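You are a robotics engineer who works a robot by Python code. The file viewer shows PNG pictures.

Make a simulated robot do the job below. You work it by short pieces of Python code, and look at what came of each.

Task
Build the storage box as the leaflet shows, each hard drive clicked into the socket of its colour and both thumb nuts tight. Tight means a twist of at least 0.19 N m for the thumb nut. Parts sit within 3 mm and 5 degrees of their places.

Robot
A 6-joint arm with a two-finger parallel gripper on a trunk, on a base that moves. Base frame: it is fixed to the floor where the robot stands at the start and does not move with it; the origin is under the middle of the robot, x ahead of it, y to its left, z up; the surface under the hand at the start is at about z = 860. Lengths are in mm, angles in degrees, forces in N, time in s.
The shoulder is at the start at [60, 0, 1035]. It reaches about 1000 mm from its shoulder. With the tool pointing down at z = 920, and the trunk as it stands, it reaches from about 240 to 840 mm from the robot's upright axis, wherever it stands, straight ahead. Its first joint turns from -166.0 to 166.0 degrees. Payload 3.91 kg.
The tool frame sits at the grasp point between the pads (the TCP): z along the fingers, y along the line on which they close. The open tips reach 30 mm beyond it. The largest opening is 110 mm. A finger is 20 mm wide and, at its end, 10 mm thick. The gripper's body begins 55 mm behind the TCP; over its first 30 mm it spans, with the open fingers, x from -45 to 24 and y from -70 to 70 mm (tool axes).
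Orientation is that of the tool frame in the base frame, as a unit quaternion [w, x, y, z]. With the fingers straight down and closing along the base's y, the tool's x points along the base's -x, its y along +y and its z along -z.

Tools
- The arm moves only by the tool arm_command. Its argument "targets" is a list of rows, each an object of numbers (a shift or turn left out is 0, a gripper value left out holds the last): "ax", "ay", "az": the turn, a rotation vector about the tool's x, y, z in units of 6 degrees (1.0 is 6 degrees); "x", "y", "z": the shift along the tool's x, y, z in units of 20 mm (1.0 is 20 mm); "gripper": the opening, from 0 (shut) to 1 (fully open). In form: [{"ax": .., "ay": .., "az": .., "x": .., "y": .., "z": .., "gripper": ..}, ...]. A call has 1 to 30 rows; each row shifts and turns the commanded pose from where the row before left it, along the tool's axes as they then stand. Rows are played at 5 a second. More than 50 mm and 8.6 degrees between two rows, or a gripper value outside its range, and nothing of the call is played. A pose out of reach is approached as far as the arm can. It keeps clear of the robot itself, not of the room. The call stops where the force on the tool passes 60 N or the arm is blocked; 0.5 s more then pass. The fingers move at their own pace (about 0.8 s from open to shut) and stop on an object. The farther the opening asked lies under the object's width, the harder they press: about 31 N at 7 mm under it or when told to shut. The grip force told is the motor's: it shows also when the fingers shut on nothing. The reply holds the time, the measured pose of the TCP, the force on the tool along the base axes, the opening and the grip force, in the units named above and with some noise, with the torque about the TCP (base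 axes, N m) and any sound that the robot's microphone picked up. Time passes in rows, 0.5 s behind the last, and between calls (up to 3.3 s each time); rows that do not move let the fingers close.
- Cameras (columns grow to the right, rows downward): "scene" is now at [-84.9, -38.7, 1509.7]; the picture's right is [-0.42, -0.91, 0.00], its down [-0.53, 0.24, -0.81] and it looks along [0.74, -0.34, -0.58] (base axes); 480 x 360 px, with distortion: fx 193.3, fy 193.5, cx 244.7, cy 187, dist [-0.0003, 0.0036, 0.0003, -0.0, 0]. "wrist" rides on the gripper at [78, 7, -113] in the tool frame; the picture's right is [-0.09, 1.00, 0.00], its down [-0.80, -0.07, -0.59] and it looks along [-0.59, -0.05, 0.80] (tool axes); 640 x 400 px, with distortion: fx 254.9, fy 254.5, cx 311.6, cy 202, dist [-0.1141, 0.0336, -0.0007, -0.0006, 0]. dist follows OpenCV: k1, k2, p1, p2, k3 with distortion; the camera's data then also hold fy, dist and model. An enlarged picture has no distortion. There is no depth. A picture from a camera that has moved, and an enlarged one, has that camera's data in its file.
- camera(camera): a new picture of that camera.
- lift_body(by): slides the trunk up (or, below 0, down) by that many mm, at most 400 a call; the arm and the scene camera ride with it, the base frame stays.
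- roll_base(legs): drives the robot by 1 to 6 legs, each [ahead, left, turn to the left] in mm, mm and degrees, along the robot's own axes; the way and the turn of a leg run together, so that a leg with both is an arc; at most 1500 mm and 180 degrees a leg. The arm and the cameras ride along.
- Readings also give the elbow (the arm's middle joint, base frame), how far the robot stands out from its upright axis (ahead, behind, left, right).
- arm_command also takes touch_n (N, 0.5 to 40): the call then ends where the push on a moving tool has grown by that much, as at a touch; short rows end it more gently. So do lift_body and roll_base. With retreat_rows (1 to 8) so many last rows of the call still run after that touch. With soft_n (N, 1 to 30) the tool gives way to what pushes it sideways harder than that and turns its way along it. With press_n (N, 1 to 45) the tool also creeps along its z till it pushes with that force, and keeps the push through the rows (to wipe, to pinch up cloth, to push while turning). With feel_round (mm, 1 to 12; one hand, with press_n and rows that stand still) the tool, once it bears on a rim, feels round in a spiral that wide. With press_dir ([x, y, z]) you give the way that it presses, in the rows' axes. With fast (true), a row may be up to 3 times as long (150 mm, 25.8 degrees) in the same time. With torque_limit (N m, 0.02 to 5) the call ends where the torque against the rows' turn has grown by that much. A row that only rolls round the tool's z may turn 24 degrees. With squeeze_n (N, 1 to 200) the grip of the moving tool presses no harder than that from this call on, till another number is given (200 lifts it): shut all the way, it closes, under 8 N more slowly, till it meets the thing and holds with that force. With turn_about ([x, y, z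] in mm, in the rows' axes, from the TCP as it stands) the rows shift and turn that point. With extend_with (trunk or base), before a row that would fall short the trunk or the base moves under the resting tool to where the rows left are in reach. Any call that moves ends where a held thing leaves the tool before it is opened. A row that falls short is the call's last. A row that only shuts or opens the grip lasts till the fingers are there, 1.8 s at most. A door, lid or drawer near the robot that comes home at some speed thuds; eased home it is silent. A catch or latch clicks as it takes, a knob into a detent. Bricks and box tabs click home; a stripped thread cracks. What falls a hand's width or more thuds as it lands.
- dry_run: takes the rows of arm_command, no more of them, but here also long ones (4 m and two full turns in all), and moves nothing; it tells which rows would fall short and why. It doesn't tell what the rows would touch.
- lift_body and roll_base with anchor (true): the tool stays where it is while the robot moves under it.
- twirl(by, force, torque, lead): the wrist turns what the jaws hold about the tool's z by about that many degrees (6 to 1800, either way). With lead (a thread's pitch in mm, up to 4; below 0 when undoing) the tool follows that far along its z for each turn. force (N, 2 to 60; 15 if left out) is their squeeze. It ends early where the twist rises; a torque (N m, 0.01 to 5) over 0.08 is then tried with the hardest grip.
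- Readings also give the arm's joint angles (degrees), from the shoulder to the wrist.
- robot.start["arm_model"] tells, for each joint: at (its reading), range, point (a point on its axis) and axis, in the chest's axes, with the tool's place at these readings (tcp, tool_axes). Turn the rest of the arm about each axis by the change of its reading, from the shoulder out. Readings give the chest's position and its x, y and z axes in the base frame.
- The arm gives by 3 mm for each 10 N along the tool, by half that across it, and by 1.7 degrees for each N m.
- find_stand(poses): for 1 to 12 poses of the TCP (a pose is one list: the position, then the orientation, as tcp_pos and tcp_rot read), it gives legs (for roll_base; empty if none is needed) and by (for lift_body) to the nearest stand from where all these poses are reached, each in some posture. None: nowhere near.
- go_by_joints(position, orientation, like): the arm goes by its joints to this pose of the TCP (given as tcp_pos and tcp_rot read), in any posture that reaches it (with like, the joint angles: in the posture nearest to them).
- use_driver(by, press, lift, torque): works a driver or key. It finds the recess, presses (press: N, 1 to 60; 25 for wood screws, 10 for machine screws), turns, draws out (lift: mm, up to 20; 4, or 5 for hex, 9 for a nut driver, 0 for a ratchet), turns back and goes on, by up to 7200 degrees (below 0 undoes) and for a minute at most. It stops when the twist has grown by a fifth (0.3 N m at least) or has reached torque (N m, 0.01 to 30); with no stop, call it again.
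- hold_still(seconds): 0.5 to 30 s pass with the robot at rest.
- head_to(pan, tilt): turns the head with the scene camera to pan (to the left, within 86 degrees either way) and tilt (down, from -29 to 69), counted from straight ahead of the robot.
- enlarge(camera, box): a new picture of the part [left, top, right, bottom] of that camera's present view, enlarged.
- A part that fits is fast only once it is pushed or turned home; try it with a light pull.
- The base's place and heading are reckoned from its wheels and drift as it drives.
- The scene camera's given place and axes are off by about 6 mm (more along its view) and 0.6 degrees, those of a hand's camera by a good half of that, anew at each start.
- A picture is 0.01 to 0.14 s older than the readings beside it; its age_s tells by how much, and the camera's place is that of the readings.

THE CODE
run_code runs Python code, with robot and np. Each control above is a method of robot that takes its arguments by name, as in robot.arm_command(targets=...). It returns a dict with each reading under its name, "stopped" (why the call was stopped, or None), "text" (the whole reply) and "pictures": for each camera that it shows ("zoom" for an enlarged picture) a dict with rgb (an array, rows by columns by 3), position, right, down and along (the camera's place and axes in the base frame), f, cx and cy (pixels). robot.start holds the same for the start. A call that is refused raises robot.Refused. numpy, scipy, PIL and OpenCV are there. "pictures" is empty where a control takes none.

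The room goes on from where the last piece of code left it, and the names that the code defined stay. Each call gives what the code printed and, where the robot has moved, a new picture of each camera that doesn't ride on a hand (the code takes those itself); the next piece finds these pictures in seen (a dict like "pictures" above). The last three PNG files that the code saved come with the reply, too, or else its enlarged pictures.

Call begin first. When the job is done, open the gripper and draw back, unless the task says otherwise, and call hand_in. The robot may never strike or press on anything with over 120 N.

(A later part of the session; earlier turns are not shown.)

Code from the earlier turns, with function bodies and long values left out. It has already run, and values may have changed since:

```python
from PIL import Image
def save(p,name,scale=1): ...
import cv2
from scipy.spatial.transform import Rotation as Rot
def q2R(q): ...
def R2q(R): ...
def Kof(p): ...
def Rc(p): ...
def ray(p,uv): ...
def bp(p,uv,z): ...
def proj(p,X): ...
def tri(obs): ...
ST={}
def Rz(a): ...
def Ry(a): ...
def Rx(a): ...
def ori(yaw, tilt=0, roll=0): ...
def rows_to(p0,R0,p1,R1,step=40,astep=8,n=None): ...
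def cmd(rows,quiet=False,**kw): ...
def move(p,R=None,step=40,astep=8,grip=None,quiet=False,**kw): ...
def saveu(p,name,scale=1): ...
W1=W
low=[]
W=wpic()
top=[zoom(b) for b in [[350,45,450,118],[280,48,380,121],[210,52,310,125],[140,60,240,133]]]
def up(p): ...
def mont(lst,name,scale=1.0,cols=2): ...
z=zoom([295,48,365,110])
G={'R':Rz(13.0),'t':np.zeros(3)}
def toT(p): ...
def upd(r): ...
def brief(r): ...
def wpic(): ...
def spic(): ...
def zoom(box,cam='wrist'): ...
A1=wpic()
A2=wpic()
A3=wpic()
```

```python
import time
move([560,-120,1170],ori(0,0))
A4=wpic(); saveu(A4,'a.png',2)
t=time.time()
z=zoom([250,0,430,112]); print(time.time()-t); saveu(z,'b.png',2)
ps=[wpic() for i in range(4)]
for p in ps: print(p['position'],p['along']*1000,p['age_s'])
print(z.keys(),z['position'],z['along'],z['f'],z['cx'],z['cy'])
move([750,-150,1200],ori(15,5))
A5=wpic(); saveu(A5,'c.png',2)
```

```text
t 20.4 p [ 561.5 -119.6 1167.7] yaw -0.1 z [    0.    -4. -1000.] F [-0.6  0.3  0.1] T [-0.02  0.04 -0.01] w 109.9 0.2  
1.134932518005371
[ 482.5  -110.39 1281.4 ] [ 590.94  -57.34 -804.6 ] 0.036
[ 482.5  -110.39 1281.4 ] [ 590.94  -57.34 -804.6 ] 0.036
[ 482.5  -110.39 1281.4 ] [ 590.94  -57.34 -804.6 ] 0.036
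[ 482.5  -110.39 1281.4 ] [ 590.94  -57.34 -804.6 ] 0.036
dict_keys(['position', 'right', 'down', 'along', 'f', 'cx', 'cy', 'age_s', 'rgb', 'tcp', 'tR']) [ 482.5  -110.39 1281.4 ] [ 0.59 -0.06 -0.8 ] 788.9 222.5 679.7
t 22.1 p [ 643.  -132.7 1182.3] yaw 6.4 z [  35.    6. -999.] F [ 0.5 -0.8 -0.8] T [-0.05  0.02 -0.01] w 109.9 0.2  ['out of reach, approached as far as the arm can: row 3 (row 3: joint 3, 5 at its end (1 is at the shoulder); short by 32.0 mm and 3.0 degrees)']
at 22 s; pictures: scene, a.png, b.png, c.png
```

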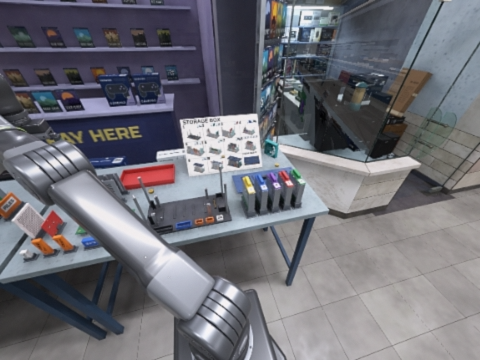

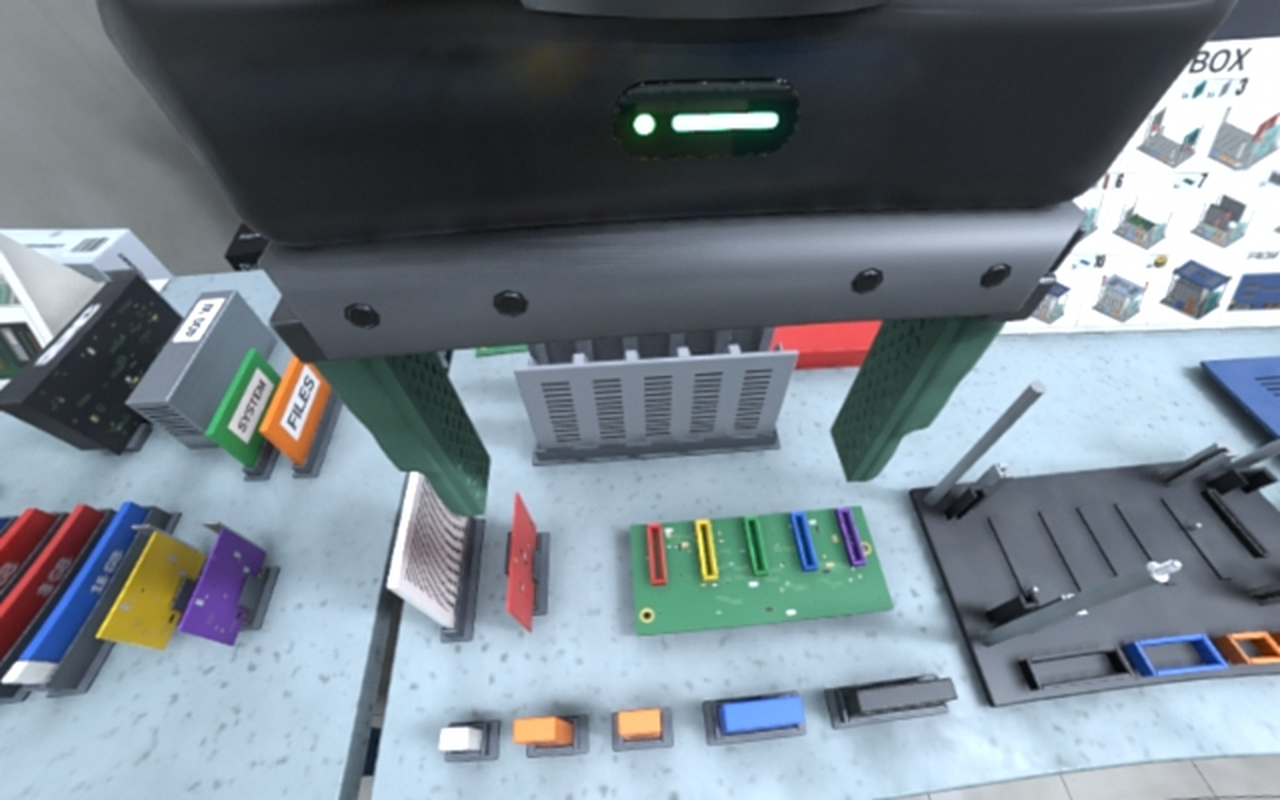

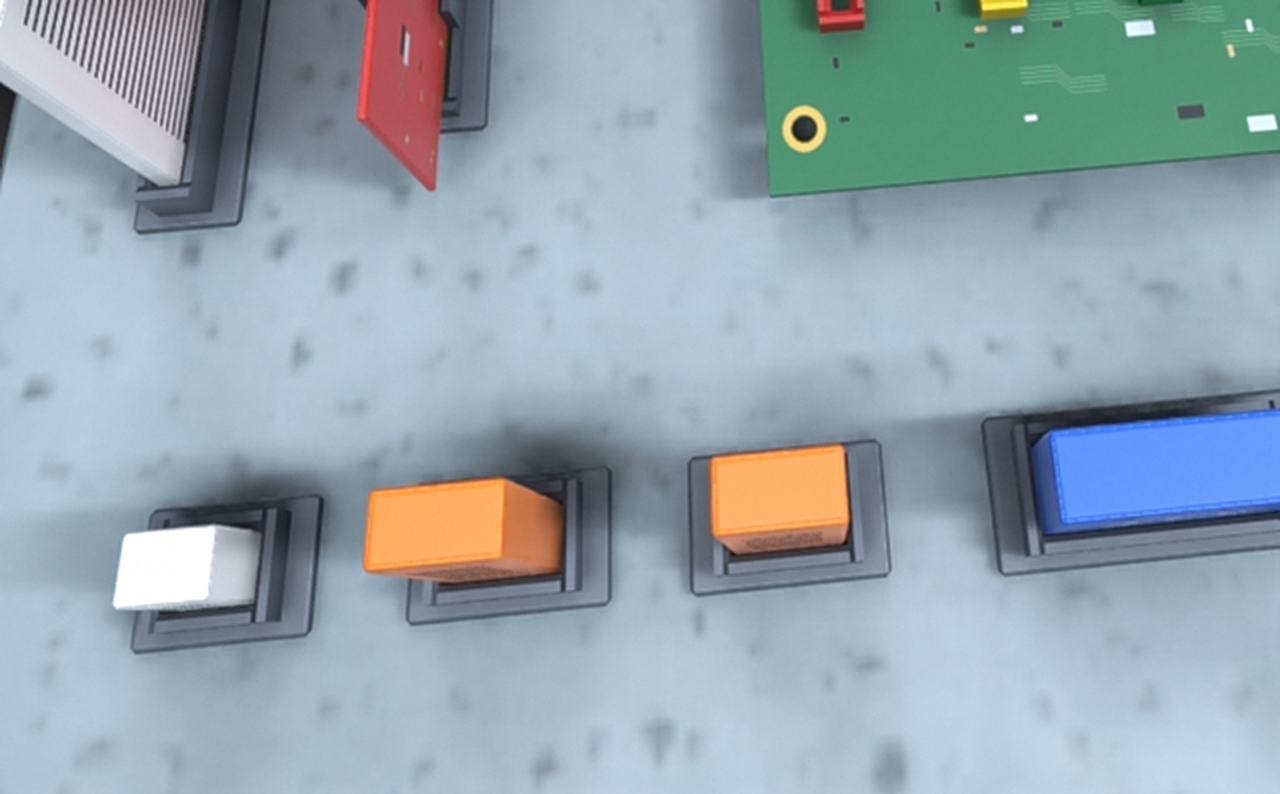

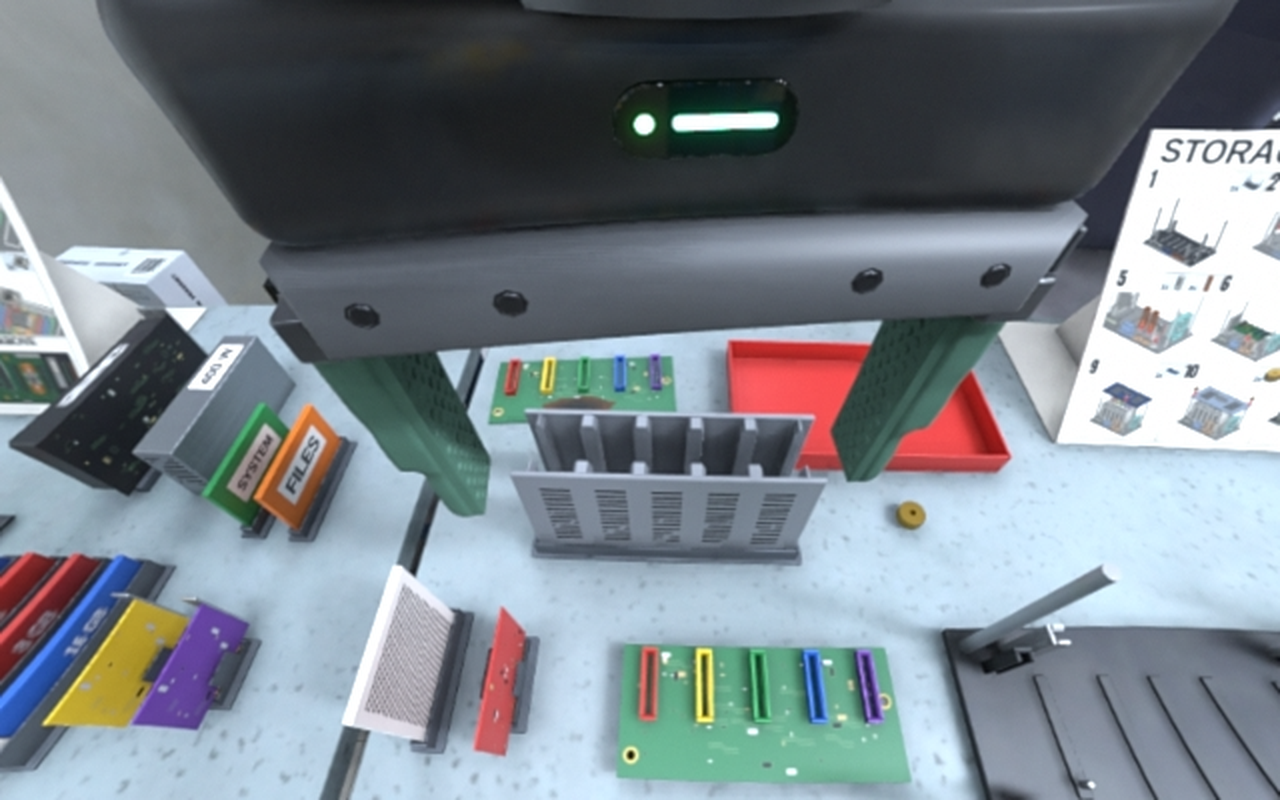

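```python
def U(p,uv,s=2):
    h,w=p['rgb'].shape[:2]
    return (p,(w-1-((uv[0]+.5)/s-.5),h-1-((uv[1]+.5)/s-.5)))
def T2(*a,s=2):
    X,e=tri([U(a[i],a[i+1],s) for i in range(0,len(a),2)]); return X.round(1),[tuple(x) for x in np.round(e,1).tolist()]
print('postFL',T2(A3,(333,665),A4,(1163,571)))
print('postFR',T2(A3,(1025,603),A2,(243,596)))
print('postBL',T2(A4,(1037,387),A5,(1108,573)))
print('postBR',T2(A1,(279,599),A2,(308,391)))
print('base FL',T2(A3,(433,777),A4,(992,706)))
print('base FR',T2(A3,(928,726),A2,(397,723)))
print('base BR',T2(A1,(431,643),A2,(433,499)))
print('ring',T2(A3,(130,654),A4,(647,616),A5,(630,755)))
print('ring2',T2(A3,(372,595),A4,(866,549),A5,(887,702)))
print('wall1 TL',T2(A3,(8,415),A4,(515,370),A5,(512,474)))
print('wall1 TR',T2(A3,(284,392),A4,(797,351),A5,(825,479)))
print('filter top',T2(A4,(390,585),A5,(346,722)))
print('card top',T2(A4,(508,612),A5,(476,749)))
print('yellow',T2(A2,(428,688),A3,(1176,684)))
print('nut2',T2(A1,(795,437),A2,(771,336),A3,(1086,341)))
print('nut1',T2(A1,(96,546),A5,(911,513)))
print('lid FL hole',T2(A1,(513,652),A2,(509,502),A3,(945,503)))
print('lid BR hole',T2(A2,(836,371),A3,(1166,376)))
print('fan top',T2(A3,(1111,236),A3,(1111,237)))
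print(ST['r']['text'])
```

```text
postFL (array([ 525.7, -372.6, 1041.5]), [(-0.1, 0.9), (-0.4, -0.7)])
postFR (array([ 520.9, -696.5, 1037.6]), [(-0.6, -2.5), (-0.7, 2.5)])
postBL (array([ 645.3, -370.1, 1039.5]), [(-0.0, 0.0), (0.0, 0.0)])
postBR (array([ 639.3, -697.1, 1044.7]), [(0.2, -0.0), (-0.2, -0.0)])
base FL (array([ 480. , -360.5,  868.1]), [(-0.1, 1.0), (-0.3, -0.9)])
base FR (array([ 475.5, -709.5,  867.4]), [(-0.3, -1.5), (-0.3, 1.5)])
base BR (array([ 648.6, -712.9,  870.9]), [(0.4, -0.0), (-0.4, -0.0)])
ring (array([ 571.1, -114.4,  878.1]), [(-0.5, 1.0), (-0.2, -0.4), (0.3, -0.6)])
ring2 (array([ 605.2, -298.5,  879.1]), [(-0.2, 0.8), (-0.7, -0.2), (0.8, -0.6)])
wall1 TL (array([730.2, -29. , 985.6]), [(-0.2, 1.3), (-0.4, -0.8), (0.6, -0.6)])
wall1 TR (array([ 732.4, -245.8,  984.4]), [(0.0, 0.4), (-0.2, -0.4), (0.2, -0.0)])
filter top (array([575.4,  35.1, 984.5]), [(-0.7, -0.2), (0.7, 0.2)])
card top (array([569.2, -22.7, 931.3]), [(-0.6, -0.1), (0.6, 0.2)])
yellow (array([ 479.8, -782.8, 1003.1]), [(-0.3, 1.7), (-0.9, -1.7)])
nut2 (array([  818.8, -1055.8,   870.1]), [(0.7, 0.8), (-0.4, 0.9), (-0.2, -1.5)])
nut1 (array([ 758.2, -361.3,  870.5]), [(-0.2, 1.6), (-0.1, -1.6)])
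lid FL hole (array([ 637.7, -783.9,  879.5]), [(0.4, 1.0), (-0.2, 0.6), (-0.5, -1.5)])
lid BR hole (array([  755.1, -1107.3,   880.7]), [(-0.0, 1.0), (0.1, -0.9)])
fan top (array([ 483.2, -512.3, 1283.2]), [(0.0, -0.3), (0.0, 0.2)])
clock: 22.1
tcp_pos: [596.7, -274.0, 1182.3]
tcp_rot: [0.018, 0.058, 0.998, 0.0]
wrist_force: [0.3, -0.9, -0.8]
torque: [-0.04, 0.03, -0.01]
grip_width: 109.9
gripper_force: 0.2
joint angles: [-45.8, 62.2, 0.0, 2.6, -1.3, 113.4, 38.5]
elbow: [257.4, -407.3, 1279.9]
out of reach, approached as far as the arm can: row 3 (row 3: joint 3, 5 at its end (1 is at the shoulder); short by 32.0 mm and 3.0 degrees)
joints allow a turn about the tool's z of: [130.0, -210.0]
trunk travel left (down, up): [-450.0, 90.0]
robot x, y, heading: [-99.6, -583.5, -13.3]
stands out: [652.0, 280.0, 563.0, 280.0]
chest position: [-98.2, -582.8, 1034.9]
chest axes: [[0.973, -0.231, -0.0013], [0.231, 0.973, -0.0018], [0.0017, 0.0014, 1.0]]
head pan, tilt: [-15.0, 40.0]
at 22 s; pictures: none, as the robot has not moved
```

```python
move([520,-520,1170],ori(0,0))
def basepose():
    x,y,h=ST['r']['robot x, y, heading']; P=G['R']@np.array([x,y,0])+G['t']; 
    return P[0],P[1],h+np.degrees(np.arctan2(G['R'][1,0],G['R'][0,0]))
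def drive_to(x,y):
    bx,by,h=basepose(); d=Rz(-h)@np.array([x-bx,y-by,0])
    r=upd(robot.roll_base(legs=[[float(d[0]),float(d[1]),0]])); brief(r); print('base',np.round(basepose(),1)); return r
drive_to(115,-480)
r=upd(robot.lift_body(by=60)); brief(r)
print(r['text'])
```

```text
t 25.3 p [ 519.5 -521.6 1168.7] yaw 0.4 z [    2.     2. -1000.] F [ 0.4  0.6 -0.2] T [0. 0. 0.] w 109.9 0.1  
t 26.9 p [ 601.5 -410.7 1169.7] yaw 0.1 z [    2.     2. -1000.] F [0.1 0.2 0.1] T [-0.02  0.03 -0.01] w 109.9 0.0  
base [ 119.  -480.9   -0.6]
t 28.2 p [ 602.3 -411.1 1230. ] yaw 0.1 z [    2.     2. -1000.] F [ 0.6 -0.2 -0.7] T [ 0.01 -0.01 -0.01] w 109.9 0.0  
clock: 28.2
tcp_pos: [494.4, -536.1, 1230.0]
tcp_rot: [0.001, 0.112, 0.994, 0.001]
wrist_force: [0.5, -0.3, -0.7]
torque: [0.01, -0.01, -0.01]
grip_width: 109.9
gripper_force: 0.0
joint angles: [-18.4, 16.3, 0.0, 79.6, 0.2, 84.0, 17.7]
elbow: [133.4, -505.3, 1521.2]
trunk travel left (down, up): [-510.0, 30.0]
robot x, y, heading: [8.0, -495.2, -13.6]
stands out: [531.0, 280.0, 280.0, 280.0]
chest position: [5.1, -494.7, 1093.5]
chest axes: [[0.9727, -0.232, -0.0007], [0.232, 0.9727, -0.0003], [0.0007, 0.0001, 1.0]]
head pan, tilt: [-15.0, 40.0]
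at 28 s; pictures: scene
```

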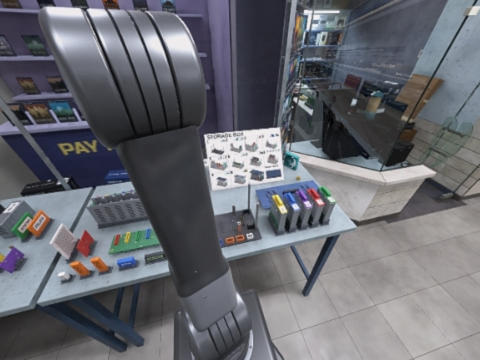

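```python
def still(s=0.5,quiet=True):
    r=upd(robot.hold_still(seconds=s))
    if not quiet: brief(r)
    return r
WK=wpic()
CAM0=ST['R'].T@(WK['position']-ST['p']); CR0=ST['R'].T@Rc(WK); print(CAM0,CR0)
def boxat(p,X,w):
    u,v=proj(p,X)[0]; h=w*400/640
    u=np.clip(u,w/2,640-w/2); v=np.clip(v,h/2,400-h/2)
    return [u-w/2,v-h/2,u+w/2,v+h/2]
def look(X,w=213):
    p=wpic(); return zoom(boxat(p,X,w))
move([595,-190,1120],ori(0),quiet=True)
for i in range(5):
    still(); p=wpic(); print(ST['p'],p['position'],p['along']*1000,p['right']*1000)
CAL=[]
C=np.array([595,-205,879.])
for yaw,z,tilt,off in [(0,1120,0,0),(-45,1120,0,0),(-90,1120,0,0),(-90,1000,0,0),(-45,1000,0,0),(0,1000,0,0),(45,1000,0,0),(90,1000,0,0),(135,1000,0,0),(178,1000,0,0),(178,1120,0,0),(135,1120,0,0),(90,1120,0,0),(45,1120,0,0),(0,1100,20,-80),(0,1100,-15,60)]:
    P=np.array([595+off,-190,z]); 
    r=move(P,ori(yaw,tilt),quiet=True); still()
    w=300 if z>1050 else 380
    CAL.append(look(C,w)); print(yaw,z,ST['p'],ST['r']['joint angles'])
mont([up(c) for c in CAL],'a.png',0.6,4)
```

```text
[  78.88    7.84 -111.42] [[-0.09 -0.8  -0.59]
 [ 1.   -0.07 -0.05]
 [ 0.   -0.6   0.8 ]]
[ 592.27 -187.99 1119.6 ] [ 515.   -181.81 1231.3 ] [ 592.66  -48.32 -804.1 ] [ 84.73 996.4    2.5 ]
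[ 592.37 -187.96 1119.6 ] [ 515.   -181.81 1231.3 ] [ 592.66  -48.32 -804.1 ] [ 84.73 996.4    2.4 ]
[ 592.37 -187.96 1119.6 ] [ 515.   -181.81 1231.3 ] [ 592.66  -48.32 -804.1 ] [ 84.73 996.4    2.5 ]
[ 592.37 -187.96 1119.6 ] [ 515.   -181.81 1231.3 ] [ 592.66  -48.32 -804.1 ] [ 84.73 996.4    2.5 ]
[ 592.37 -187.96 1119.6 ] [ 515.   -181.81 1231.3 ] [ 592.66  -48.32 -804.1 ] [ 84.73 996.4    2.5 ]
0 1120 [ 596.12 -190.89 1119.4 ] [-42.3, 31.1, 0.0, 77.5, 0.1, 71.1, 41.7]
-45 1120 [ 595.43 -191.46 1121.1 ] [-42.4, 31.2, 0.0, 77.2, -0.1, 71.8, 87.0]
-90 1120 [ 594.26 -190.4  1119.4 ] [-42.6, 31.0, 0.0, 77.7, -0.1, 71.0, 132.5]
-90 1000 [ 595.91 -189.1  1000.3 ] [-42.5, 40.2, 0.0, 84.8, 0.3, 54.9, 132.0]
-45 1000 [ 593.95 -189.96 1000.  ] [-42.6, 40.4, 0.0, 85.0, -0.3, 54.7, 87.4]
0 1000 [ 595.36 -188.92 1001.3 ] [-42.4, 40.3, 0.0, 85.0, 0.2, 54.6, 41.7]
45 1000 [ 595.66 -191.1   998.5 ] [-42.3, 40.3, 0.0, 85.2, 0.1, 54.3, -3.1]
90 1000 [ 595.72 -188.73  999.4 ] [-42.7, 40.3, 0.0, 85.0, -0.3, 54.7, -47.7]
135 1000 [ 593.71 -190.22 1000.4 ] [-42.5, 40.0, 0.0, 85.4, 0.2, 54.3, -92.8]
178 1000 [ 595.15 -191.12 1000.2 ] [-42.4, 40.3, 0.0, 84.9, 0.0, 55.1, -136.4]
178 1120 [ 593.25 -190.02 1119.6 ] [-42.6, 30.9, 0.0, 78.0, -0.2, 70.9, -135.5]
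135 1120 [ 596.92 -189.48 1119.9 ] [-42.5, 31.1, 0.0, 77.5, -0.1, 71.0, -92.9]
90 1120 [ 594.96 -189.42 1121.7 ] [-42.4, 31.1, 0.0, 77.5, 0.2, 71.5, -48.0]
45 1120 [ 595.08 -190.83 1118.5 ] [-42.5, 31.1, 0.0, 77.8, 0.0, 71.0, -3.2]
0 1100 [ 514.22 -190.   1099.2 ] [-56.5, 20.7, 0.0, 103.3, -22.8, 46.8, 70.7]
0 1100 [ 655.59 -190.2  1100.3 ] [-35.0, 44.2, 0.0, 58.6, 8.5, 89.6, 33.6]
at 65 s; pictures: scene, a.png
```

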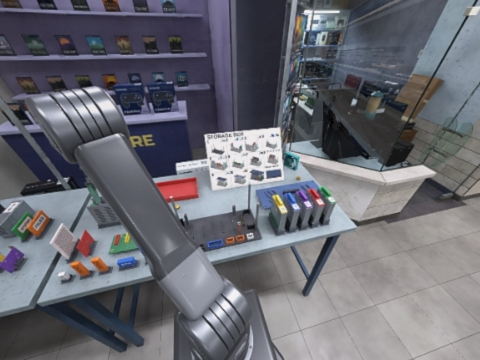

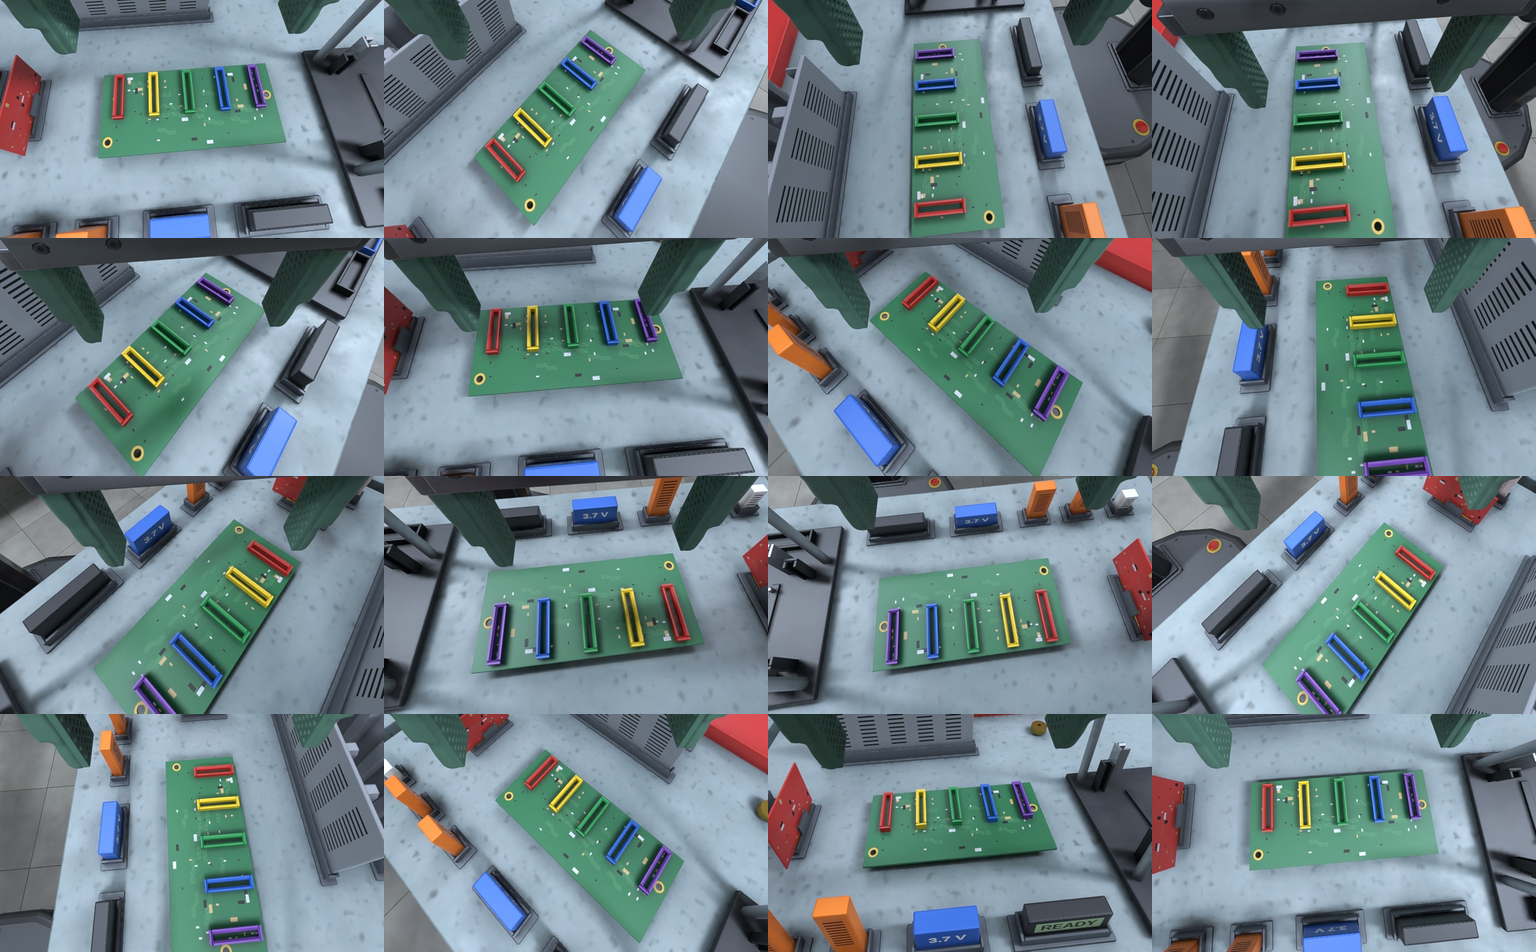

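```python
for c in CAL:
    print(c['tR'].T@(c['position']-c['tcp']), np.degrees(Rot.from_matrix(CR0.T@c['tR'].T@Rc(c)).as_rotvec()))
def ortho(p,z,x0,x1,y0,y1,res=4,interp=cv2.INTER_CUBIC):
    # rows: x from x1 (top) to x0 ; cols: y from y1 (left) to y0
    xs=x1-(np.arange(int((x1-x0)*res))+.5)/res; ys=y1-(np.arange(int((y1-y0)*res))+.5)/res
    X,Y=np.meshgrid(xs,ys,indexing='ij'); P=np.stack([X,Y,np.full_like(X,z)],-1).reshape(-1,3)
    uv=projf(p,P).reshape(len(xs),len(ys),2).astype(np.float32)
    return cv2.remap(p['rgb'],uv[...,0],uv[...,1],interp)
def projf(p,P):
    K,d=Kof(p); Xc=(np.atleast_2d(P)-p['position'])@Rc(p); x=Xc[:,0]/Xc[:,2]; y=Xc[:,1]/Xc[:,2]
    r2=x*x+y*y; k=1+d[0]*r2+d[1]*r2*r2+d[4]*r2**3
    xd=x*k+2*d[2]*x*y+d[3]*(r2+2*x*x); yd=y*k+d[2]*(r2+2*y*y)+2*d[3]*x*y
    return np.stack([K[0,0]*xd+K[0,2],K[1,1]*yd+K[1,2]],-1)
O=[ortho(c,879,540,670,-330,-85,3) for c in CAL]
mont(O,'a.png',0.52,4)
```

```text
[  77.75    7.77 -112.35] [ 0.08  0.11 -0.  ]
[  78.82    8.95 -112.33] [-0.14 -0.06  0.09]
[  80.11    7.76 -112.92] [-0.08  0.03 -0.04]
[  77.82    6.23 -113.04] [-0.    0.17  0.04]
[  77.77    8.58 -111.83] [ 0.13  0.01 -0.09]
[  77.85    7.41 -111.54] [ 0.04 -0.01  0.01]
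[  77.82    8.48 -112.15] [-0.08 -0.12 -0.06]
[  79.99    6.91 -112.69] [0.09 0.07 0.13]
[  78.3     6.25 -112.08] [0.07 0.02 0.01]
[  77.6     5.98 -112.57] [ 0.11 -0.08 -0.05]
[  78.95    7.17 -113.46] [ 0.06 -0.05 -0.  ]
[  78.49    6.85 -113.12] [ 0.06 -0.02 -0.11]
[  78.64    6.85 -110.44] [ 0.05 -0.07 -0.11]
[  77.5     7.56 -112.53] [ 0.12 -0.12 -0.06]
[  78.5     8.5  -113.56] [ 0.22  0.01 -0.1 ]
[  77.39    7.32 -113.58] [ 0.02 -0.07 -0.14]
at 65 s; pictures: a.png
```

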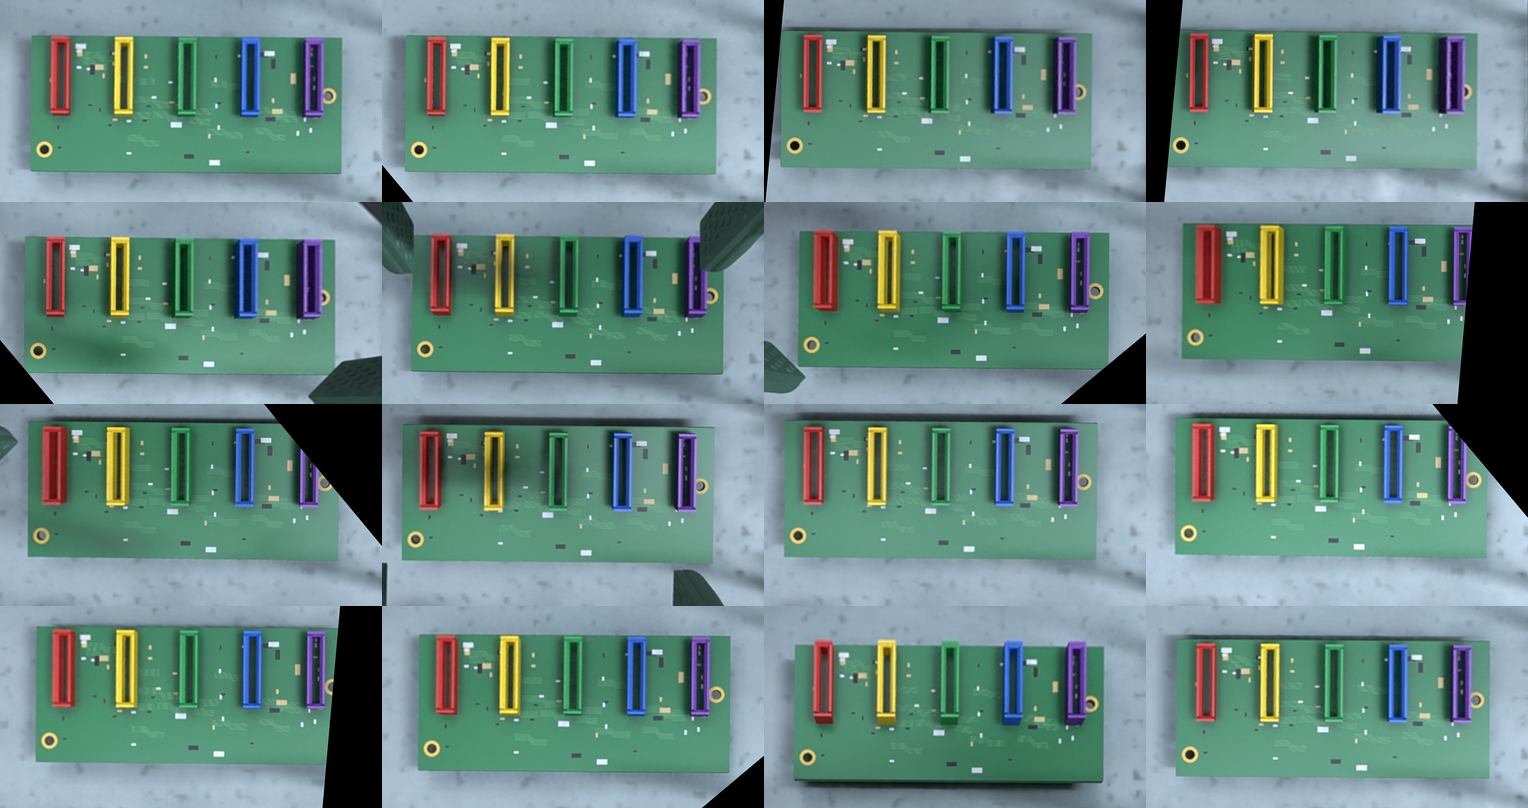

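```python
from scipy.optimize import least_squares
res=5; x0,x1,y0,y1=540,670,-330,-85
OG=[cv2.cvtColor(ortho(c,879,x0,x1,y0,y1,res),cv2.COLOR_RGB2GRAY).astype(np.float32) for c in CAL]
OR_=[ortho(c,879,x0,x1,y0,y1,res)[...,0].astype(np.float32) for c in CAL]
ref=OR_[0]
# features in ref montage coords (scale .52*3 px/mm)
fe=[(44,149),(129,153),(176,125),(214,162),(209,135),(80,47),(98,68),(269,53),(293,78),(277,111),(298,133),(146,57),(189,157)]
def sub(cc):
    j,i=np.unravel_index(cc.argmax(),cc.shape)
    if j in(0,cc.shape[0]-1) or i in (0,cc.shape[1]-1): return None
    dx=.5*(cc[j,i-1]-cc[j,i+1])/(cc[j,i-1]-2*cc[j,i]+cc[j,i+1]); dy=.5*(cc[j-1,i]-cc[j+1,i])/(cc[j-1,i]-2*cc[j,i]+cc[j+1,i])
    return i+dx,j+dy,cc.max()
obs=[];P0=[]
for k,(a,b) in enumerate(fe):
    ci,cj=int(a/1.56*res),int(b/1.56*res); h=28 if k==0 else 20
    tpl=ref[cj-h:cj+h+1,ci-h:ci+h+1]
    P0.append([x1-(cj+.5)/res,y1-(ci+.5)/res,879])
    for v,im in enumerate(OR_):
        s=55; j0=max(cj-h-s,0); i0=max(ci-h-s,0)
        cc=cv2.matchTemplate(im[j0:cj+h+s+1,i0:ci+h+s+1],tpl,cv2.TM_CCOEFF_NORMED); m=sub(cc)
        if m and m[2]>0.85:
            X=np.array([x1-(j0+m[1]+h+.5)/res,y1-(i0+m[0]+h+.5)/res,879]); obs.append((v,k,projf(CAL[v],X)[0]))
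print(len(obs))
def corr(p,h):
    q=dict(p); R=Rc(p); q['position']=p['position']+R@h[:3]; R2=R@Rot.from_rotvec(np.radians(h[3:6])).as_matrix()
    q['right'],q['down'],q['along']=R2.T
    return q
def fun(x,pv=False):
    cams=[corr(c,x[:6]) for c in CAL]; P=x[6:6+3*len(fe)].reshape(-1,3)
    ex=[]
    if pv:
        D=x[6+3*len(fe):].reshape(-1,6); cams=[corr(c,d) for c,d in zip(cams,D)]; ex=(D/np.array([.5,.5,.5,.1,.1,.1])*0.2).ravel()
    return np.concatenate([np.concatenate([projf(cams[v],P[k])[0]-uv for v,k,uv in obs]),ex])
s=least_squares(fun,np.r_[np.zeros(6),np.ravel(P0)],loss='soft_l1',f_scale=0.5)
e=s.fun.reshape(-1,2); print(s.x[:6],np.median(np.abs(e)),s.x[6:].reshape(-1,3))
for v in range(len(CAL)):
    m=[i for i,o in enumerate(obs) if o[0]==v]; print(v,len(m),np.median(e[m],0),CAL[v]['f'])
```

```text
173
[ 1.18 -0.06  1.24 -0.67  0.9  -1.01] 0.3792670877679143 [[ 578.21 -110.14  877.23]
 [ 576.88 -165.    877.24]
 [ 595.74 -194.96  877.29]
 [ 572.31 -219.88  877.37]
 [ 589.8  -216.25  877.4 ]
 [ 644.81 -131.66  877.47]
 [ 631.54 -143.68  877.38]
 [ 643.75 -253.86  877.71]
 [ 627.73 -269.7   877.7 ]
 [ 606.34 -259.69  877.59]
 [ 592.32 -273.64  877.89]
 [ 638.87 -174.36  878.31]
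 [ 575.16 -203.72  877.32]]
0 13 [-0.42  0.38] 488.6
1 13 [-0.07 -0.35] 491.0
2 13 [0.01 0.06] 492.7
3 13 [-0.37 -1.88] 388.9
4 13 [0.26 0.02] 388.5
5 13 [-0.83  0.16] 387.3
6 13 [-1.34  0.41] 387.4
7 13 [0.53 2.98] 387.3
8 2 [ 0.41 -0.1 ] 386.6
9 13 [ 1.13 -2.08] 386.2
10 1 [ -1.58 -11.7 ] 487.5
11 1 [-7.52 -5.11] 487.8
12 13 [0.92 0.25] 489.0
13 13 [ 0.64 -0.22] 489.0
14 13 [-1.4  -0.01] 489.0
15 13 [ 0.19 -0.07] 488.6
at 65 s; pictures: none, as the robot has not moved
```

```python
obs=[]
for k,(a,b) in enumerate(fe):
    ci,cj=int(a/1.56*res),int(b/1.56*res); h=28 if k==0 else 20
    tpl=ref[cj-h:cj+h+1,ci-h:ci+h+1]
    for v,im in enumerate(OR_):
        s_=75; j0=max(cj-h-s_,0); i0=max(ci-h-s_,0)
        cc=cv2.matchTemplate(im[j0:cj+h+s_+1,i0:ci+h+s_+1],tpl,cv2.TM_CCOEFF_NORMED); m=sub(cc)
        if m and m[2]>0.85:
            X=np.array([x1-(j0+m[1]+h+.5)/res,y1-(i0+m[0]+h+.5)/res,879]); obs.append((v,k,projf(CAL[v],X)[0],X-P0[k]))
good=[]
for v in range(len(CAL)):
    o=[q for q in obs if q[0]==v]; md=np.median([q[3] for q in o],0); o2=[q[:3] for q in o if np.linalg.norm(q[3]-md)<2.5]; good+=o2; print(v,len(o2),md)
obs=good
CALraw=list(CAL)
cmdp=[(0,1120,0,0),(-45,1120,0,0),(-90,1120,0,0),(-90,1000,0,0),(-45,1000,0,0),(0,1000,0,0),(45,1000,0,0),(90,1000,0,0),(135,1000,0,0),(178,1000,0,0),(178,1120,0,0),(135,1120,0,0),(90,1120,0,0),(45,1120,0,0),(0,1100,20,-80),(0,1100,-15,60)]
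CAMm=np.mean([c['tR'].T@(c['position']-c['tcp']) for c in CAL],0); CRm=Rot.from_matrix([c['tR'].T@Rc(c) for c in CAL]).mean().as_matrix()
def frompose(c,P,R):
    q=dict(c); q['position']=P+R@CAMm; q['right'],q['down'],q['along']=(R@CRm).T; return q
for name,L in [('cam',CALraw),('tcp',[frompose(c,c['tcp'],c['tR']) for c in CALraw])]:
    CAL=L
    s=least_squares(fun,np.r_[np.zeros(6),np.ravel(P0)],x_scale='jac')
    e=s.fun.reshape(-1,2); print(name,s.x[:6],np.sqrt((e**2).mean()),s.x[6:9])
    print([np.round(np.median(e[[i for i,o in enumerate(obs) if o[0]==v]],0),1).tolist() for v in range(len(CAL))])
CAL=CALraw
```

```text
0 13 [0. 0. 0.]
1 13 [-0.28  4.55  0.  ]
2 13 [2.5  8.69 0.  ]
3 13 [2.75 6.06 0.  ]
4 12 [0.35 3.88 0.  ]
5 13 [1.36 0.39 0.  ]
6 13 [ 4.23 -1.83  0.  ]
7 13 [ 8.97 -2.98  0.  ]
8 12 [11.11  2.32  0.  ]
9 13 [8.98 6.71 0.  ]
10 12 [11.49  6.13  0.  ]
11 12 [12.94  0.95  0.  ]
12 12 [ 9.56 -2.8   0.  ]
13 12 [ 4.6  -3.48  0.  ]
14 13 [-1.22  0.88  0.  ]
15 13 [ 0.85 -0.57  0.  ]
cam [ 5.42 -0.16  0.53 -0.78 -0.96  1.47] 0.9820334069634911 [ 582.53 -109.32  877.94]
[[-0.6, 0.2], [-0.3, -0.5], [0.1, -0.0], [-0.3, -1.9], [0.2, 0.2], [-0.9, 0.3], [-1.5, 0.4], [0.7, 2.9], [0.4, -0.1], [1.1, -2.0], [0.4, -0.1], [0.9, 1.0], [0.8, 0.1], [0.6, -0.5], [-1.6, 0.2], [0.1, -0.2]]
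tcp [ 9.44  2.46 -0.07 -0.61 -2.97  4.34] 0.7551581380354699 [ 587.11 -109.41  881.34]
[[0.6, 0.2], [1.1, 0.3], [0.1, -0.6], [-1.0, 0.2], [1.7, -0.3], [-0.9, -0.0], [0.2, 0.9], [1.1, -0.9], [-0.2, -0.0], [-0.9, -0.1], [0.1, 0.1], [0.5, 1.0], [-0.3, -1.0], [0.0, -0.4], [-0.7, 0.1], [-1.5, 0.2]]
at 65 s; pictures: none, as the robot has not moved
```

```python
move([595,-190,1040],ori(0),quiet=True); still()
def pnp(c):
    # camera pose from board features (board points PB)
    c0=corr(c,HE)
    im=ortho(c0,PBz,x0,x1,y0,y1,res)[...,0].astype(np.float32); uv=[];P=[];D=[]
    for k,(a,b) in enumerate(fe):
        ci,cj=int(a/1.56*res),int(b/1.56*res); h=28 if k==0 else 20
        tpl=ref[cj-h:cj+h+1,ci-h:ci+h+1]
        s_=75; j0=max(cj-h-s_,0); i0=max(ci-h-s_,0)
        m=sub(cv2.matchTemplate(im[j0:cj+h+s_+1,i0:ci+h+s_+1],tpl,cv2.TM_CCOEFF_NORMED))
        if m and m[2]>0.85:
            X=np.array([x1-(j0+m[1]+h+.5)/res,y1-(i0+m[0]+h+.5)/res,PBz]); uv.append(projf(c0,X)[0]); P.append(k); D.append(X-P0[k])
    md=np.median(D,0); return [(k,u) for k,u,d in zip(P,uv,D) if np.linalg.norm(d-md)<2.5]
HE=np.zeros(6); PBz=879
REP=[]
box=boxat(wpic(),C,330)
for i in range(8):
    d=[dict(z=-1),dict(x=1),dict(y=1),dict(x=-1)][i%4]
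    cmd([d,{k:-v for k,v in d.items()}],quiet=True); still()
    c=zoom(box); REP.append(c); o=dict(pnp(c))
    print(ST['p'],c['position']-ST['R']@CAMm, c['along']*1000, np.mean([o[k] for k in (0,1,2,3,4)],0))
```

```text
[ 595.69 -190.38 1040.3 ] [ 595.4  -190.61 1038.9 ] [ 592.95  -60.26 -803.  ] [357.66 176.92]
[ 595.48 -188.99 1040.1 ] [ 595.36 -189.73 1039.5 ] [ 591.55  -61.3  -803.9 ] [356.38 177.21]
[ 595.52 -189.19 1040.2 ] [ 595.5 -189.9 1039.5] [ 591.55  -61.3  -803.9 ] [356.66 177.03]
[ 595.35 -189.33 1039.4 ] [ 595.2  -189.73 1039.7 ] [ 592.69  -62.68 -803.  ] [356.98 177.56]
[ 594.83 -189.76 1039.9 ] [ 594.94 -190.82 1040.5 ] [ 591.25  -61.78 -804.1 ] [357.78 178.4 ]
[ 594.49 -191.37 1040.7 ] [ 594.9  -190.86 1040.9 ] [ 591.25  -61.78 -804.1 ] [358.11 178.37]
[ 594.7  -191.43 1040.6 ] [ 595.02 -190.94 1040.8 ] [ 591.25  -61.78 -804.1 ] [358.3  178.12]
[ 593.19 -190.65 1039.1 ] [ 594.43 -190.84 1040.1 ] [ 591.25  -61.78 -804.1 ] [357.98 179.56]
at 77 s; pictures: scene, 152_zoom.png, 155_zoom.png, 158_zoom.png
```

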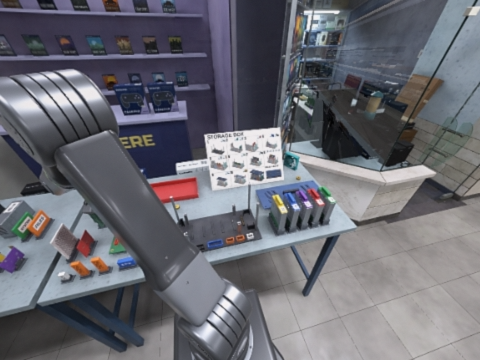

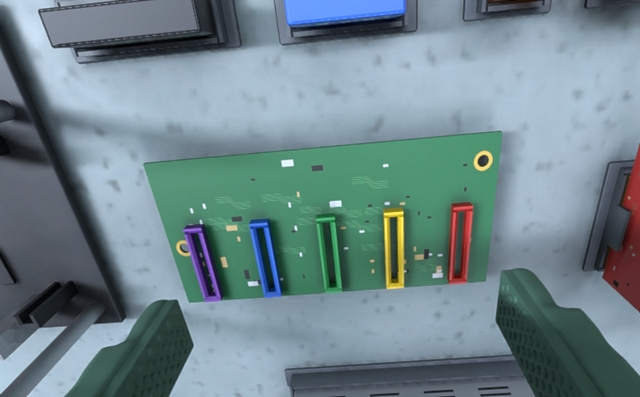

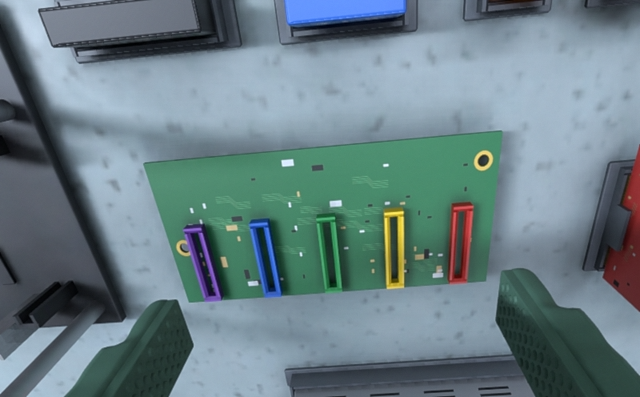

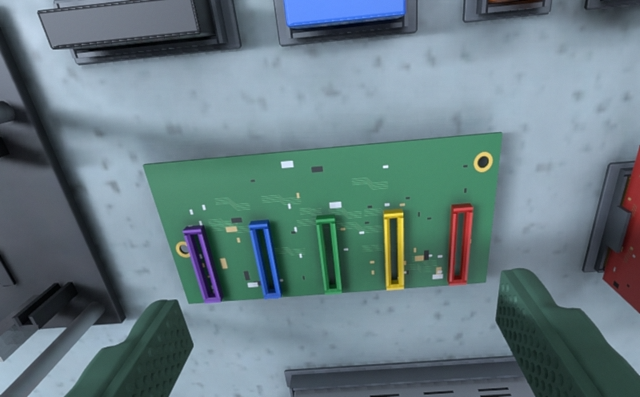

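```python
CAL2=[]
for yaw,P,tilt,roll in [(0,[595,-80,1090],0,0),(0,[595,-300,1100],0,0),(0,[660,-200,1090],0,0),(0,[520,-200,1100],0,0),(0,[580,-110,1060],0,-20),(0,[580,-280,1110],0,20),
   (-90,[680,-170,1100],0,0),(-90,[500,-170,1100],0,0),(-90,[595,-120,1060],15,0),(-90,[595,-280,1110],-15,0),(0,[595,-190,1100],0,0),
   (90,[680,-240,1100],0,0),(90,[500,-240,1100],0,0),(90,[595,-300,1110],15,0),(90,[595,-190,1040],-15,0),(0,[595,-190,1100],0,0)]:
    r=move(P,ori(yaw,tilt,roll),quiet=True); still()
    CAL2.append(look(C,320))
CAL=CALraw+CAL2+REP[::2]
obs=[(v,k,uv) for v,c in enumerate(CAL) for k,uv in pnp(c)]
print(len(obs))
def avgpose(c):
    b=frompose(c,c['tcp'],c['tR']); q=dict(c); q['position']=(c['position']+b['position'])/2
    R=Rot.from_matrix([Rc(c),Rc(b)]).mean().as_matrix(); q['right'],q['down'],q['along']=R.T; return q
ALL=list(CAL)
for name,L in [('cam',ALL),('tcp',[frompose(c,c['tcp'],c['tR']) for c in ALL]),('avg',[avgpose(c) for c in ALL])]:
    CAL=L
    s=least_squares(fun,np.r_[np.zeros(6),np.ravel(P0)],x_scale='jac')
    e=s.fun.reshape(-1,2); print(name,s.x[:6],np.sqrt((e**2).mean()),s.x[6:9])
    s=least_squares(lambda x:fun(x,True),np.r_[s.x,np.zeros(6*len(CAL))],x_scale='jac',max_nfev=8)
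    D=s.x[6+3*len(fe):].reshape(-1,6)
    print('   pv',s.x[:6],np.sqrt((s.fun[:2*len(obs)]**2).mean()),s.x[6:9],D.std(0))
    globals()['HE_'+name]=s.x[:6]
```

```text
448
cam [ 3.47  0.09  0.18 -0.83 -0.04  0.19] 0.9480726686035009 [ 580.32 -109.97  878.83]
   pv [ 3.43  1.3   1.08 -0.6  -0.09  0.33] 0.043415550714373655 [ 580.68 -110.25  879.26] [0.3  0.36 0.51 0.05 0.05 0.04]
tcp [ 3.35  1.23  0.08 -0.68 -0.18  0.6 ] 0.8989046021717989 [ 580.51 -110.2   880.04]
   pv [ 3.18  1.49  1.18 -0.57 -0.12  0.52] 0.03938451037856481 [ 580.52 -110.58  879.92] [0.3  0.28 0.41 0.05 0.06 0.07]
avg [ 3.4   0.64  0.2  -0.75 -0.11  0.39] 0.7017824151432244 [ 580.42 -110.1   879.42]
   pv [ 3.31  1.39  1.15 -0.59 -0.11  0.43] 0.03717180876273703 [ 580.6  -110.42  879.59] [0.23 0.23 0.36 0.04 0.05 0.04]
at 112 s; pictures: scene, 215_zoom.png, 219_zoom.png, 223_zoom.png
```

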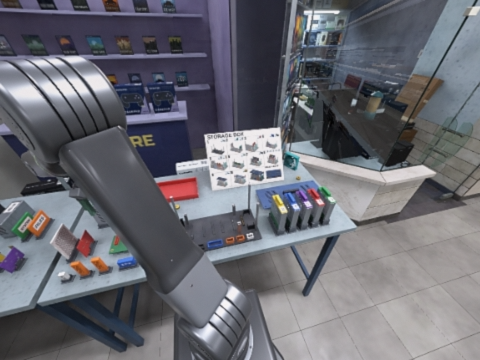

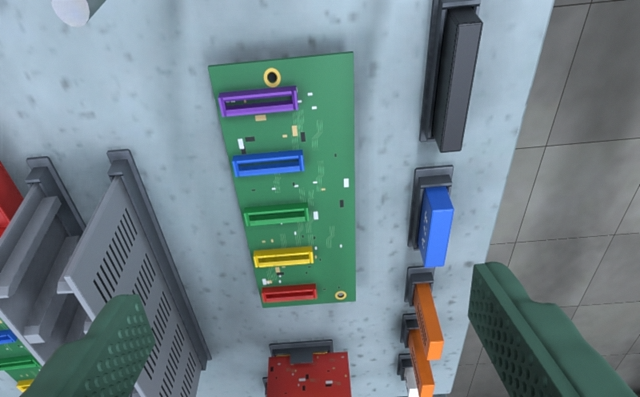

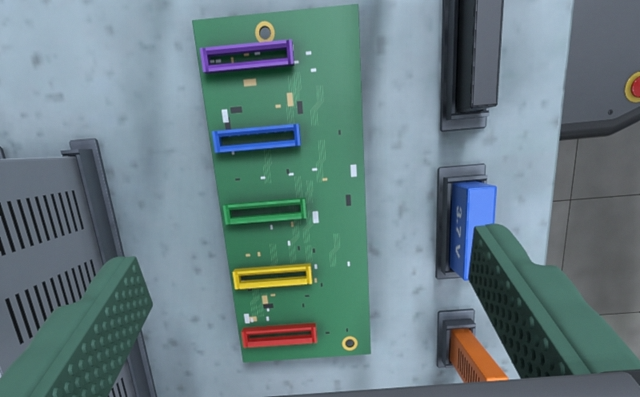

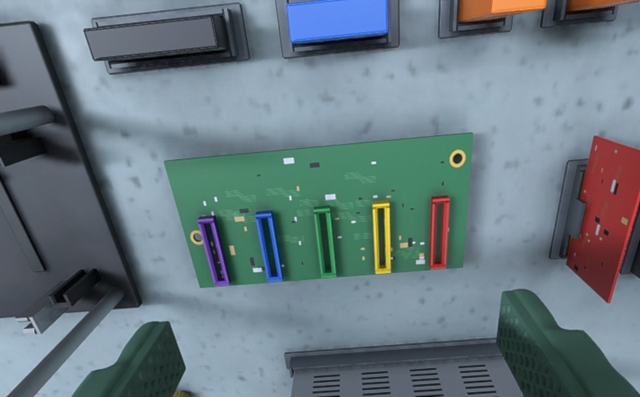

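```python
HE=HE_avg.copy()
def fixp(c):
    a=avgpose(c); q=corr(a,HE); R=Rc(a)@CRm.T; q['tR']=R; q['tcp']=a['position']-R@CAMm; return q
def wpic(): return fixp(toT(robot.camera(camera='wrist')['pictures']['wrist']))
def zoom(box,cam='wrist'):
    p=toT(robot.enlarge(camera=cam,box=[float(b) for b in box])['pictures']['zoom'])
    return fixp(p) if cam=='wrist' else p
def refine():
    p=wpic(); ST['p']=p['tcp'].copy(); ST['R']=p['tR'].copy(); return p
def hires(box=(0,0,640,250),s=3):
    # mosaic of enlarged tiles into one pinhole picture
    p=wpic(); l,t,r_,b=box; tw,th=640/s,400/s
    nx=int(np.ceil((r_-l-8)/(tw-8))); ny=int(np.ceil((b-t-8)/(th-8)))
    tiles=[]
    for y in (np.linspace(t,b-th,ny) if ny>1 else [max(0,(t+b-th)/2)]):
        for x in (np.linspace(l,r_-tw,nx) if nx>1 else [(l+r_-tw)/2]):
            tiles.append(zoom([x,y,x+tw,y+th]))
    f=p['f']*s
    ext=np.array([[(0-z['cx'])/z['f'],(0-z['cy'])/z['f'],(z['rgb'].shape[1]-1-z['cx'])/z['f'],(z['rgb'].shape[0]-1-z['cy'])/z['f']] for z in tiles])
    a0,b0=ext[:,0].min(),ext[:,1].min(); a1,b1=ext[:,2].max(),ext[:,3].max()
    Wd,Hd=int((a1-a0)*f),int((b1-b0)*f); q={k:v for k,v in tiles[0].items() if k!='rgb'}; q.update(f=f,cx=-a0*f,cy=-b0*f)
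    acc=np.zeros((Hd,Wd,3),np.float32); ws=np.zeros((Hd,Wd),np.float32)
    for z in tiles:
        k=f/z['f']; M=np.array([[k,0,q['cx']-k*z['cx']],[0,k,q['cy']-k*z['cy']]]); h,w=z['rgb'].shape[:2]
        wt=np.minimum.outer(np.minimum(np.arange(h),np.arange(h)[::-1]),np.minimum(np.arange(w),np.arange(w)[::-1])).astype(np.float32); wt=np.clip(wt-1,0,15)
        wt=cv2.warpAffine(wt,M,(Wd,Hd)); acc+=cv2.warpAffine(z['rgb'].astype(np.float32),M,(Wd,Hd),flags=cv2.INTER_CUBIC)*wt[...,None]; ws+=wt
    q['rgb']=np.clip(acc/np.maximum(ws,1e-6)[...,None],0,255).astype(np.uint8); return q
def hiat(pts,s=3,m=8):
    p=wpic(); uv=projf(p,np.array(pts,float)); lo=np.maximum(uv.min(0)-m,0); hi=np.minimum(uv.max(0)+m,[640,400])
    tw,th=640/s,400/s
    for i,(t_,L) in enumerate([(tw,640),(th,400)]):
        if hi[i]-lo[i]<t_:
            c=np.clip((hi[i]+lo[i])/2,t_/2,L-t_/2); lo[i],hi[i]=c-t_/2,c+t_/2
    return hires((lo[0],lo[1],hi[0],hi[1]),s)
def gam(a,g=0.6): return (255*(a/255.)**g).astype(np.uint8)
def saveu(p,name,scale=1,g=1):
    im=Image.fromarray(gam(p['rgb'][::-1,::-1],g).copy() if g!=1 else p['rgb'][::-1,::-1].copy())
    if scale!=1: im=im.resize((int(im.width*scale),int(im.height*scale)),Image.LANCZOS)
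    im.save(name)
BB=[[480,-360,868],[480,-715,868],[660,-360,868],[660,-715,868],[560,-535,868]]
move([555,-535,1090],ori(0),quiet=True); still(); B1=hiat(BB,4); saveu(B1,'a.png',1,0.7)
move([570,-450,1090],ori(-90),quiet=True); still(); B2=hiat(BB,4); saveu(B2,'b.png',1,0.7)
move([570,-535,1090],ori(0),quiet=True)
move([570,-620,1090],ori(90),quiet=True); still(); B3=hiat(BB,4); saveu(B3,'c.png',1,0.7)
print(B1['rgb'].shape,B2['rgb'].shape,B3['rgb'].shape)
```

```text
(804, 1484, 3) (1073, 820, 3) (1067, 831, 3)
at 125 s; pictures: scene, a.png, b.png, c.png
```

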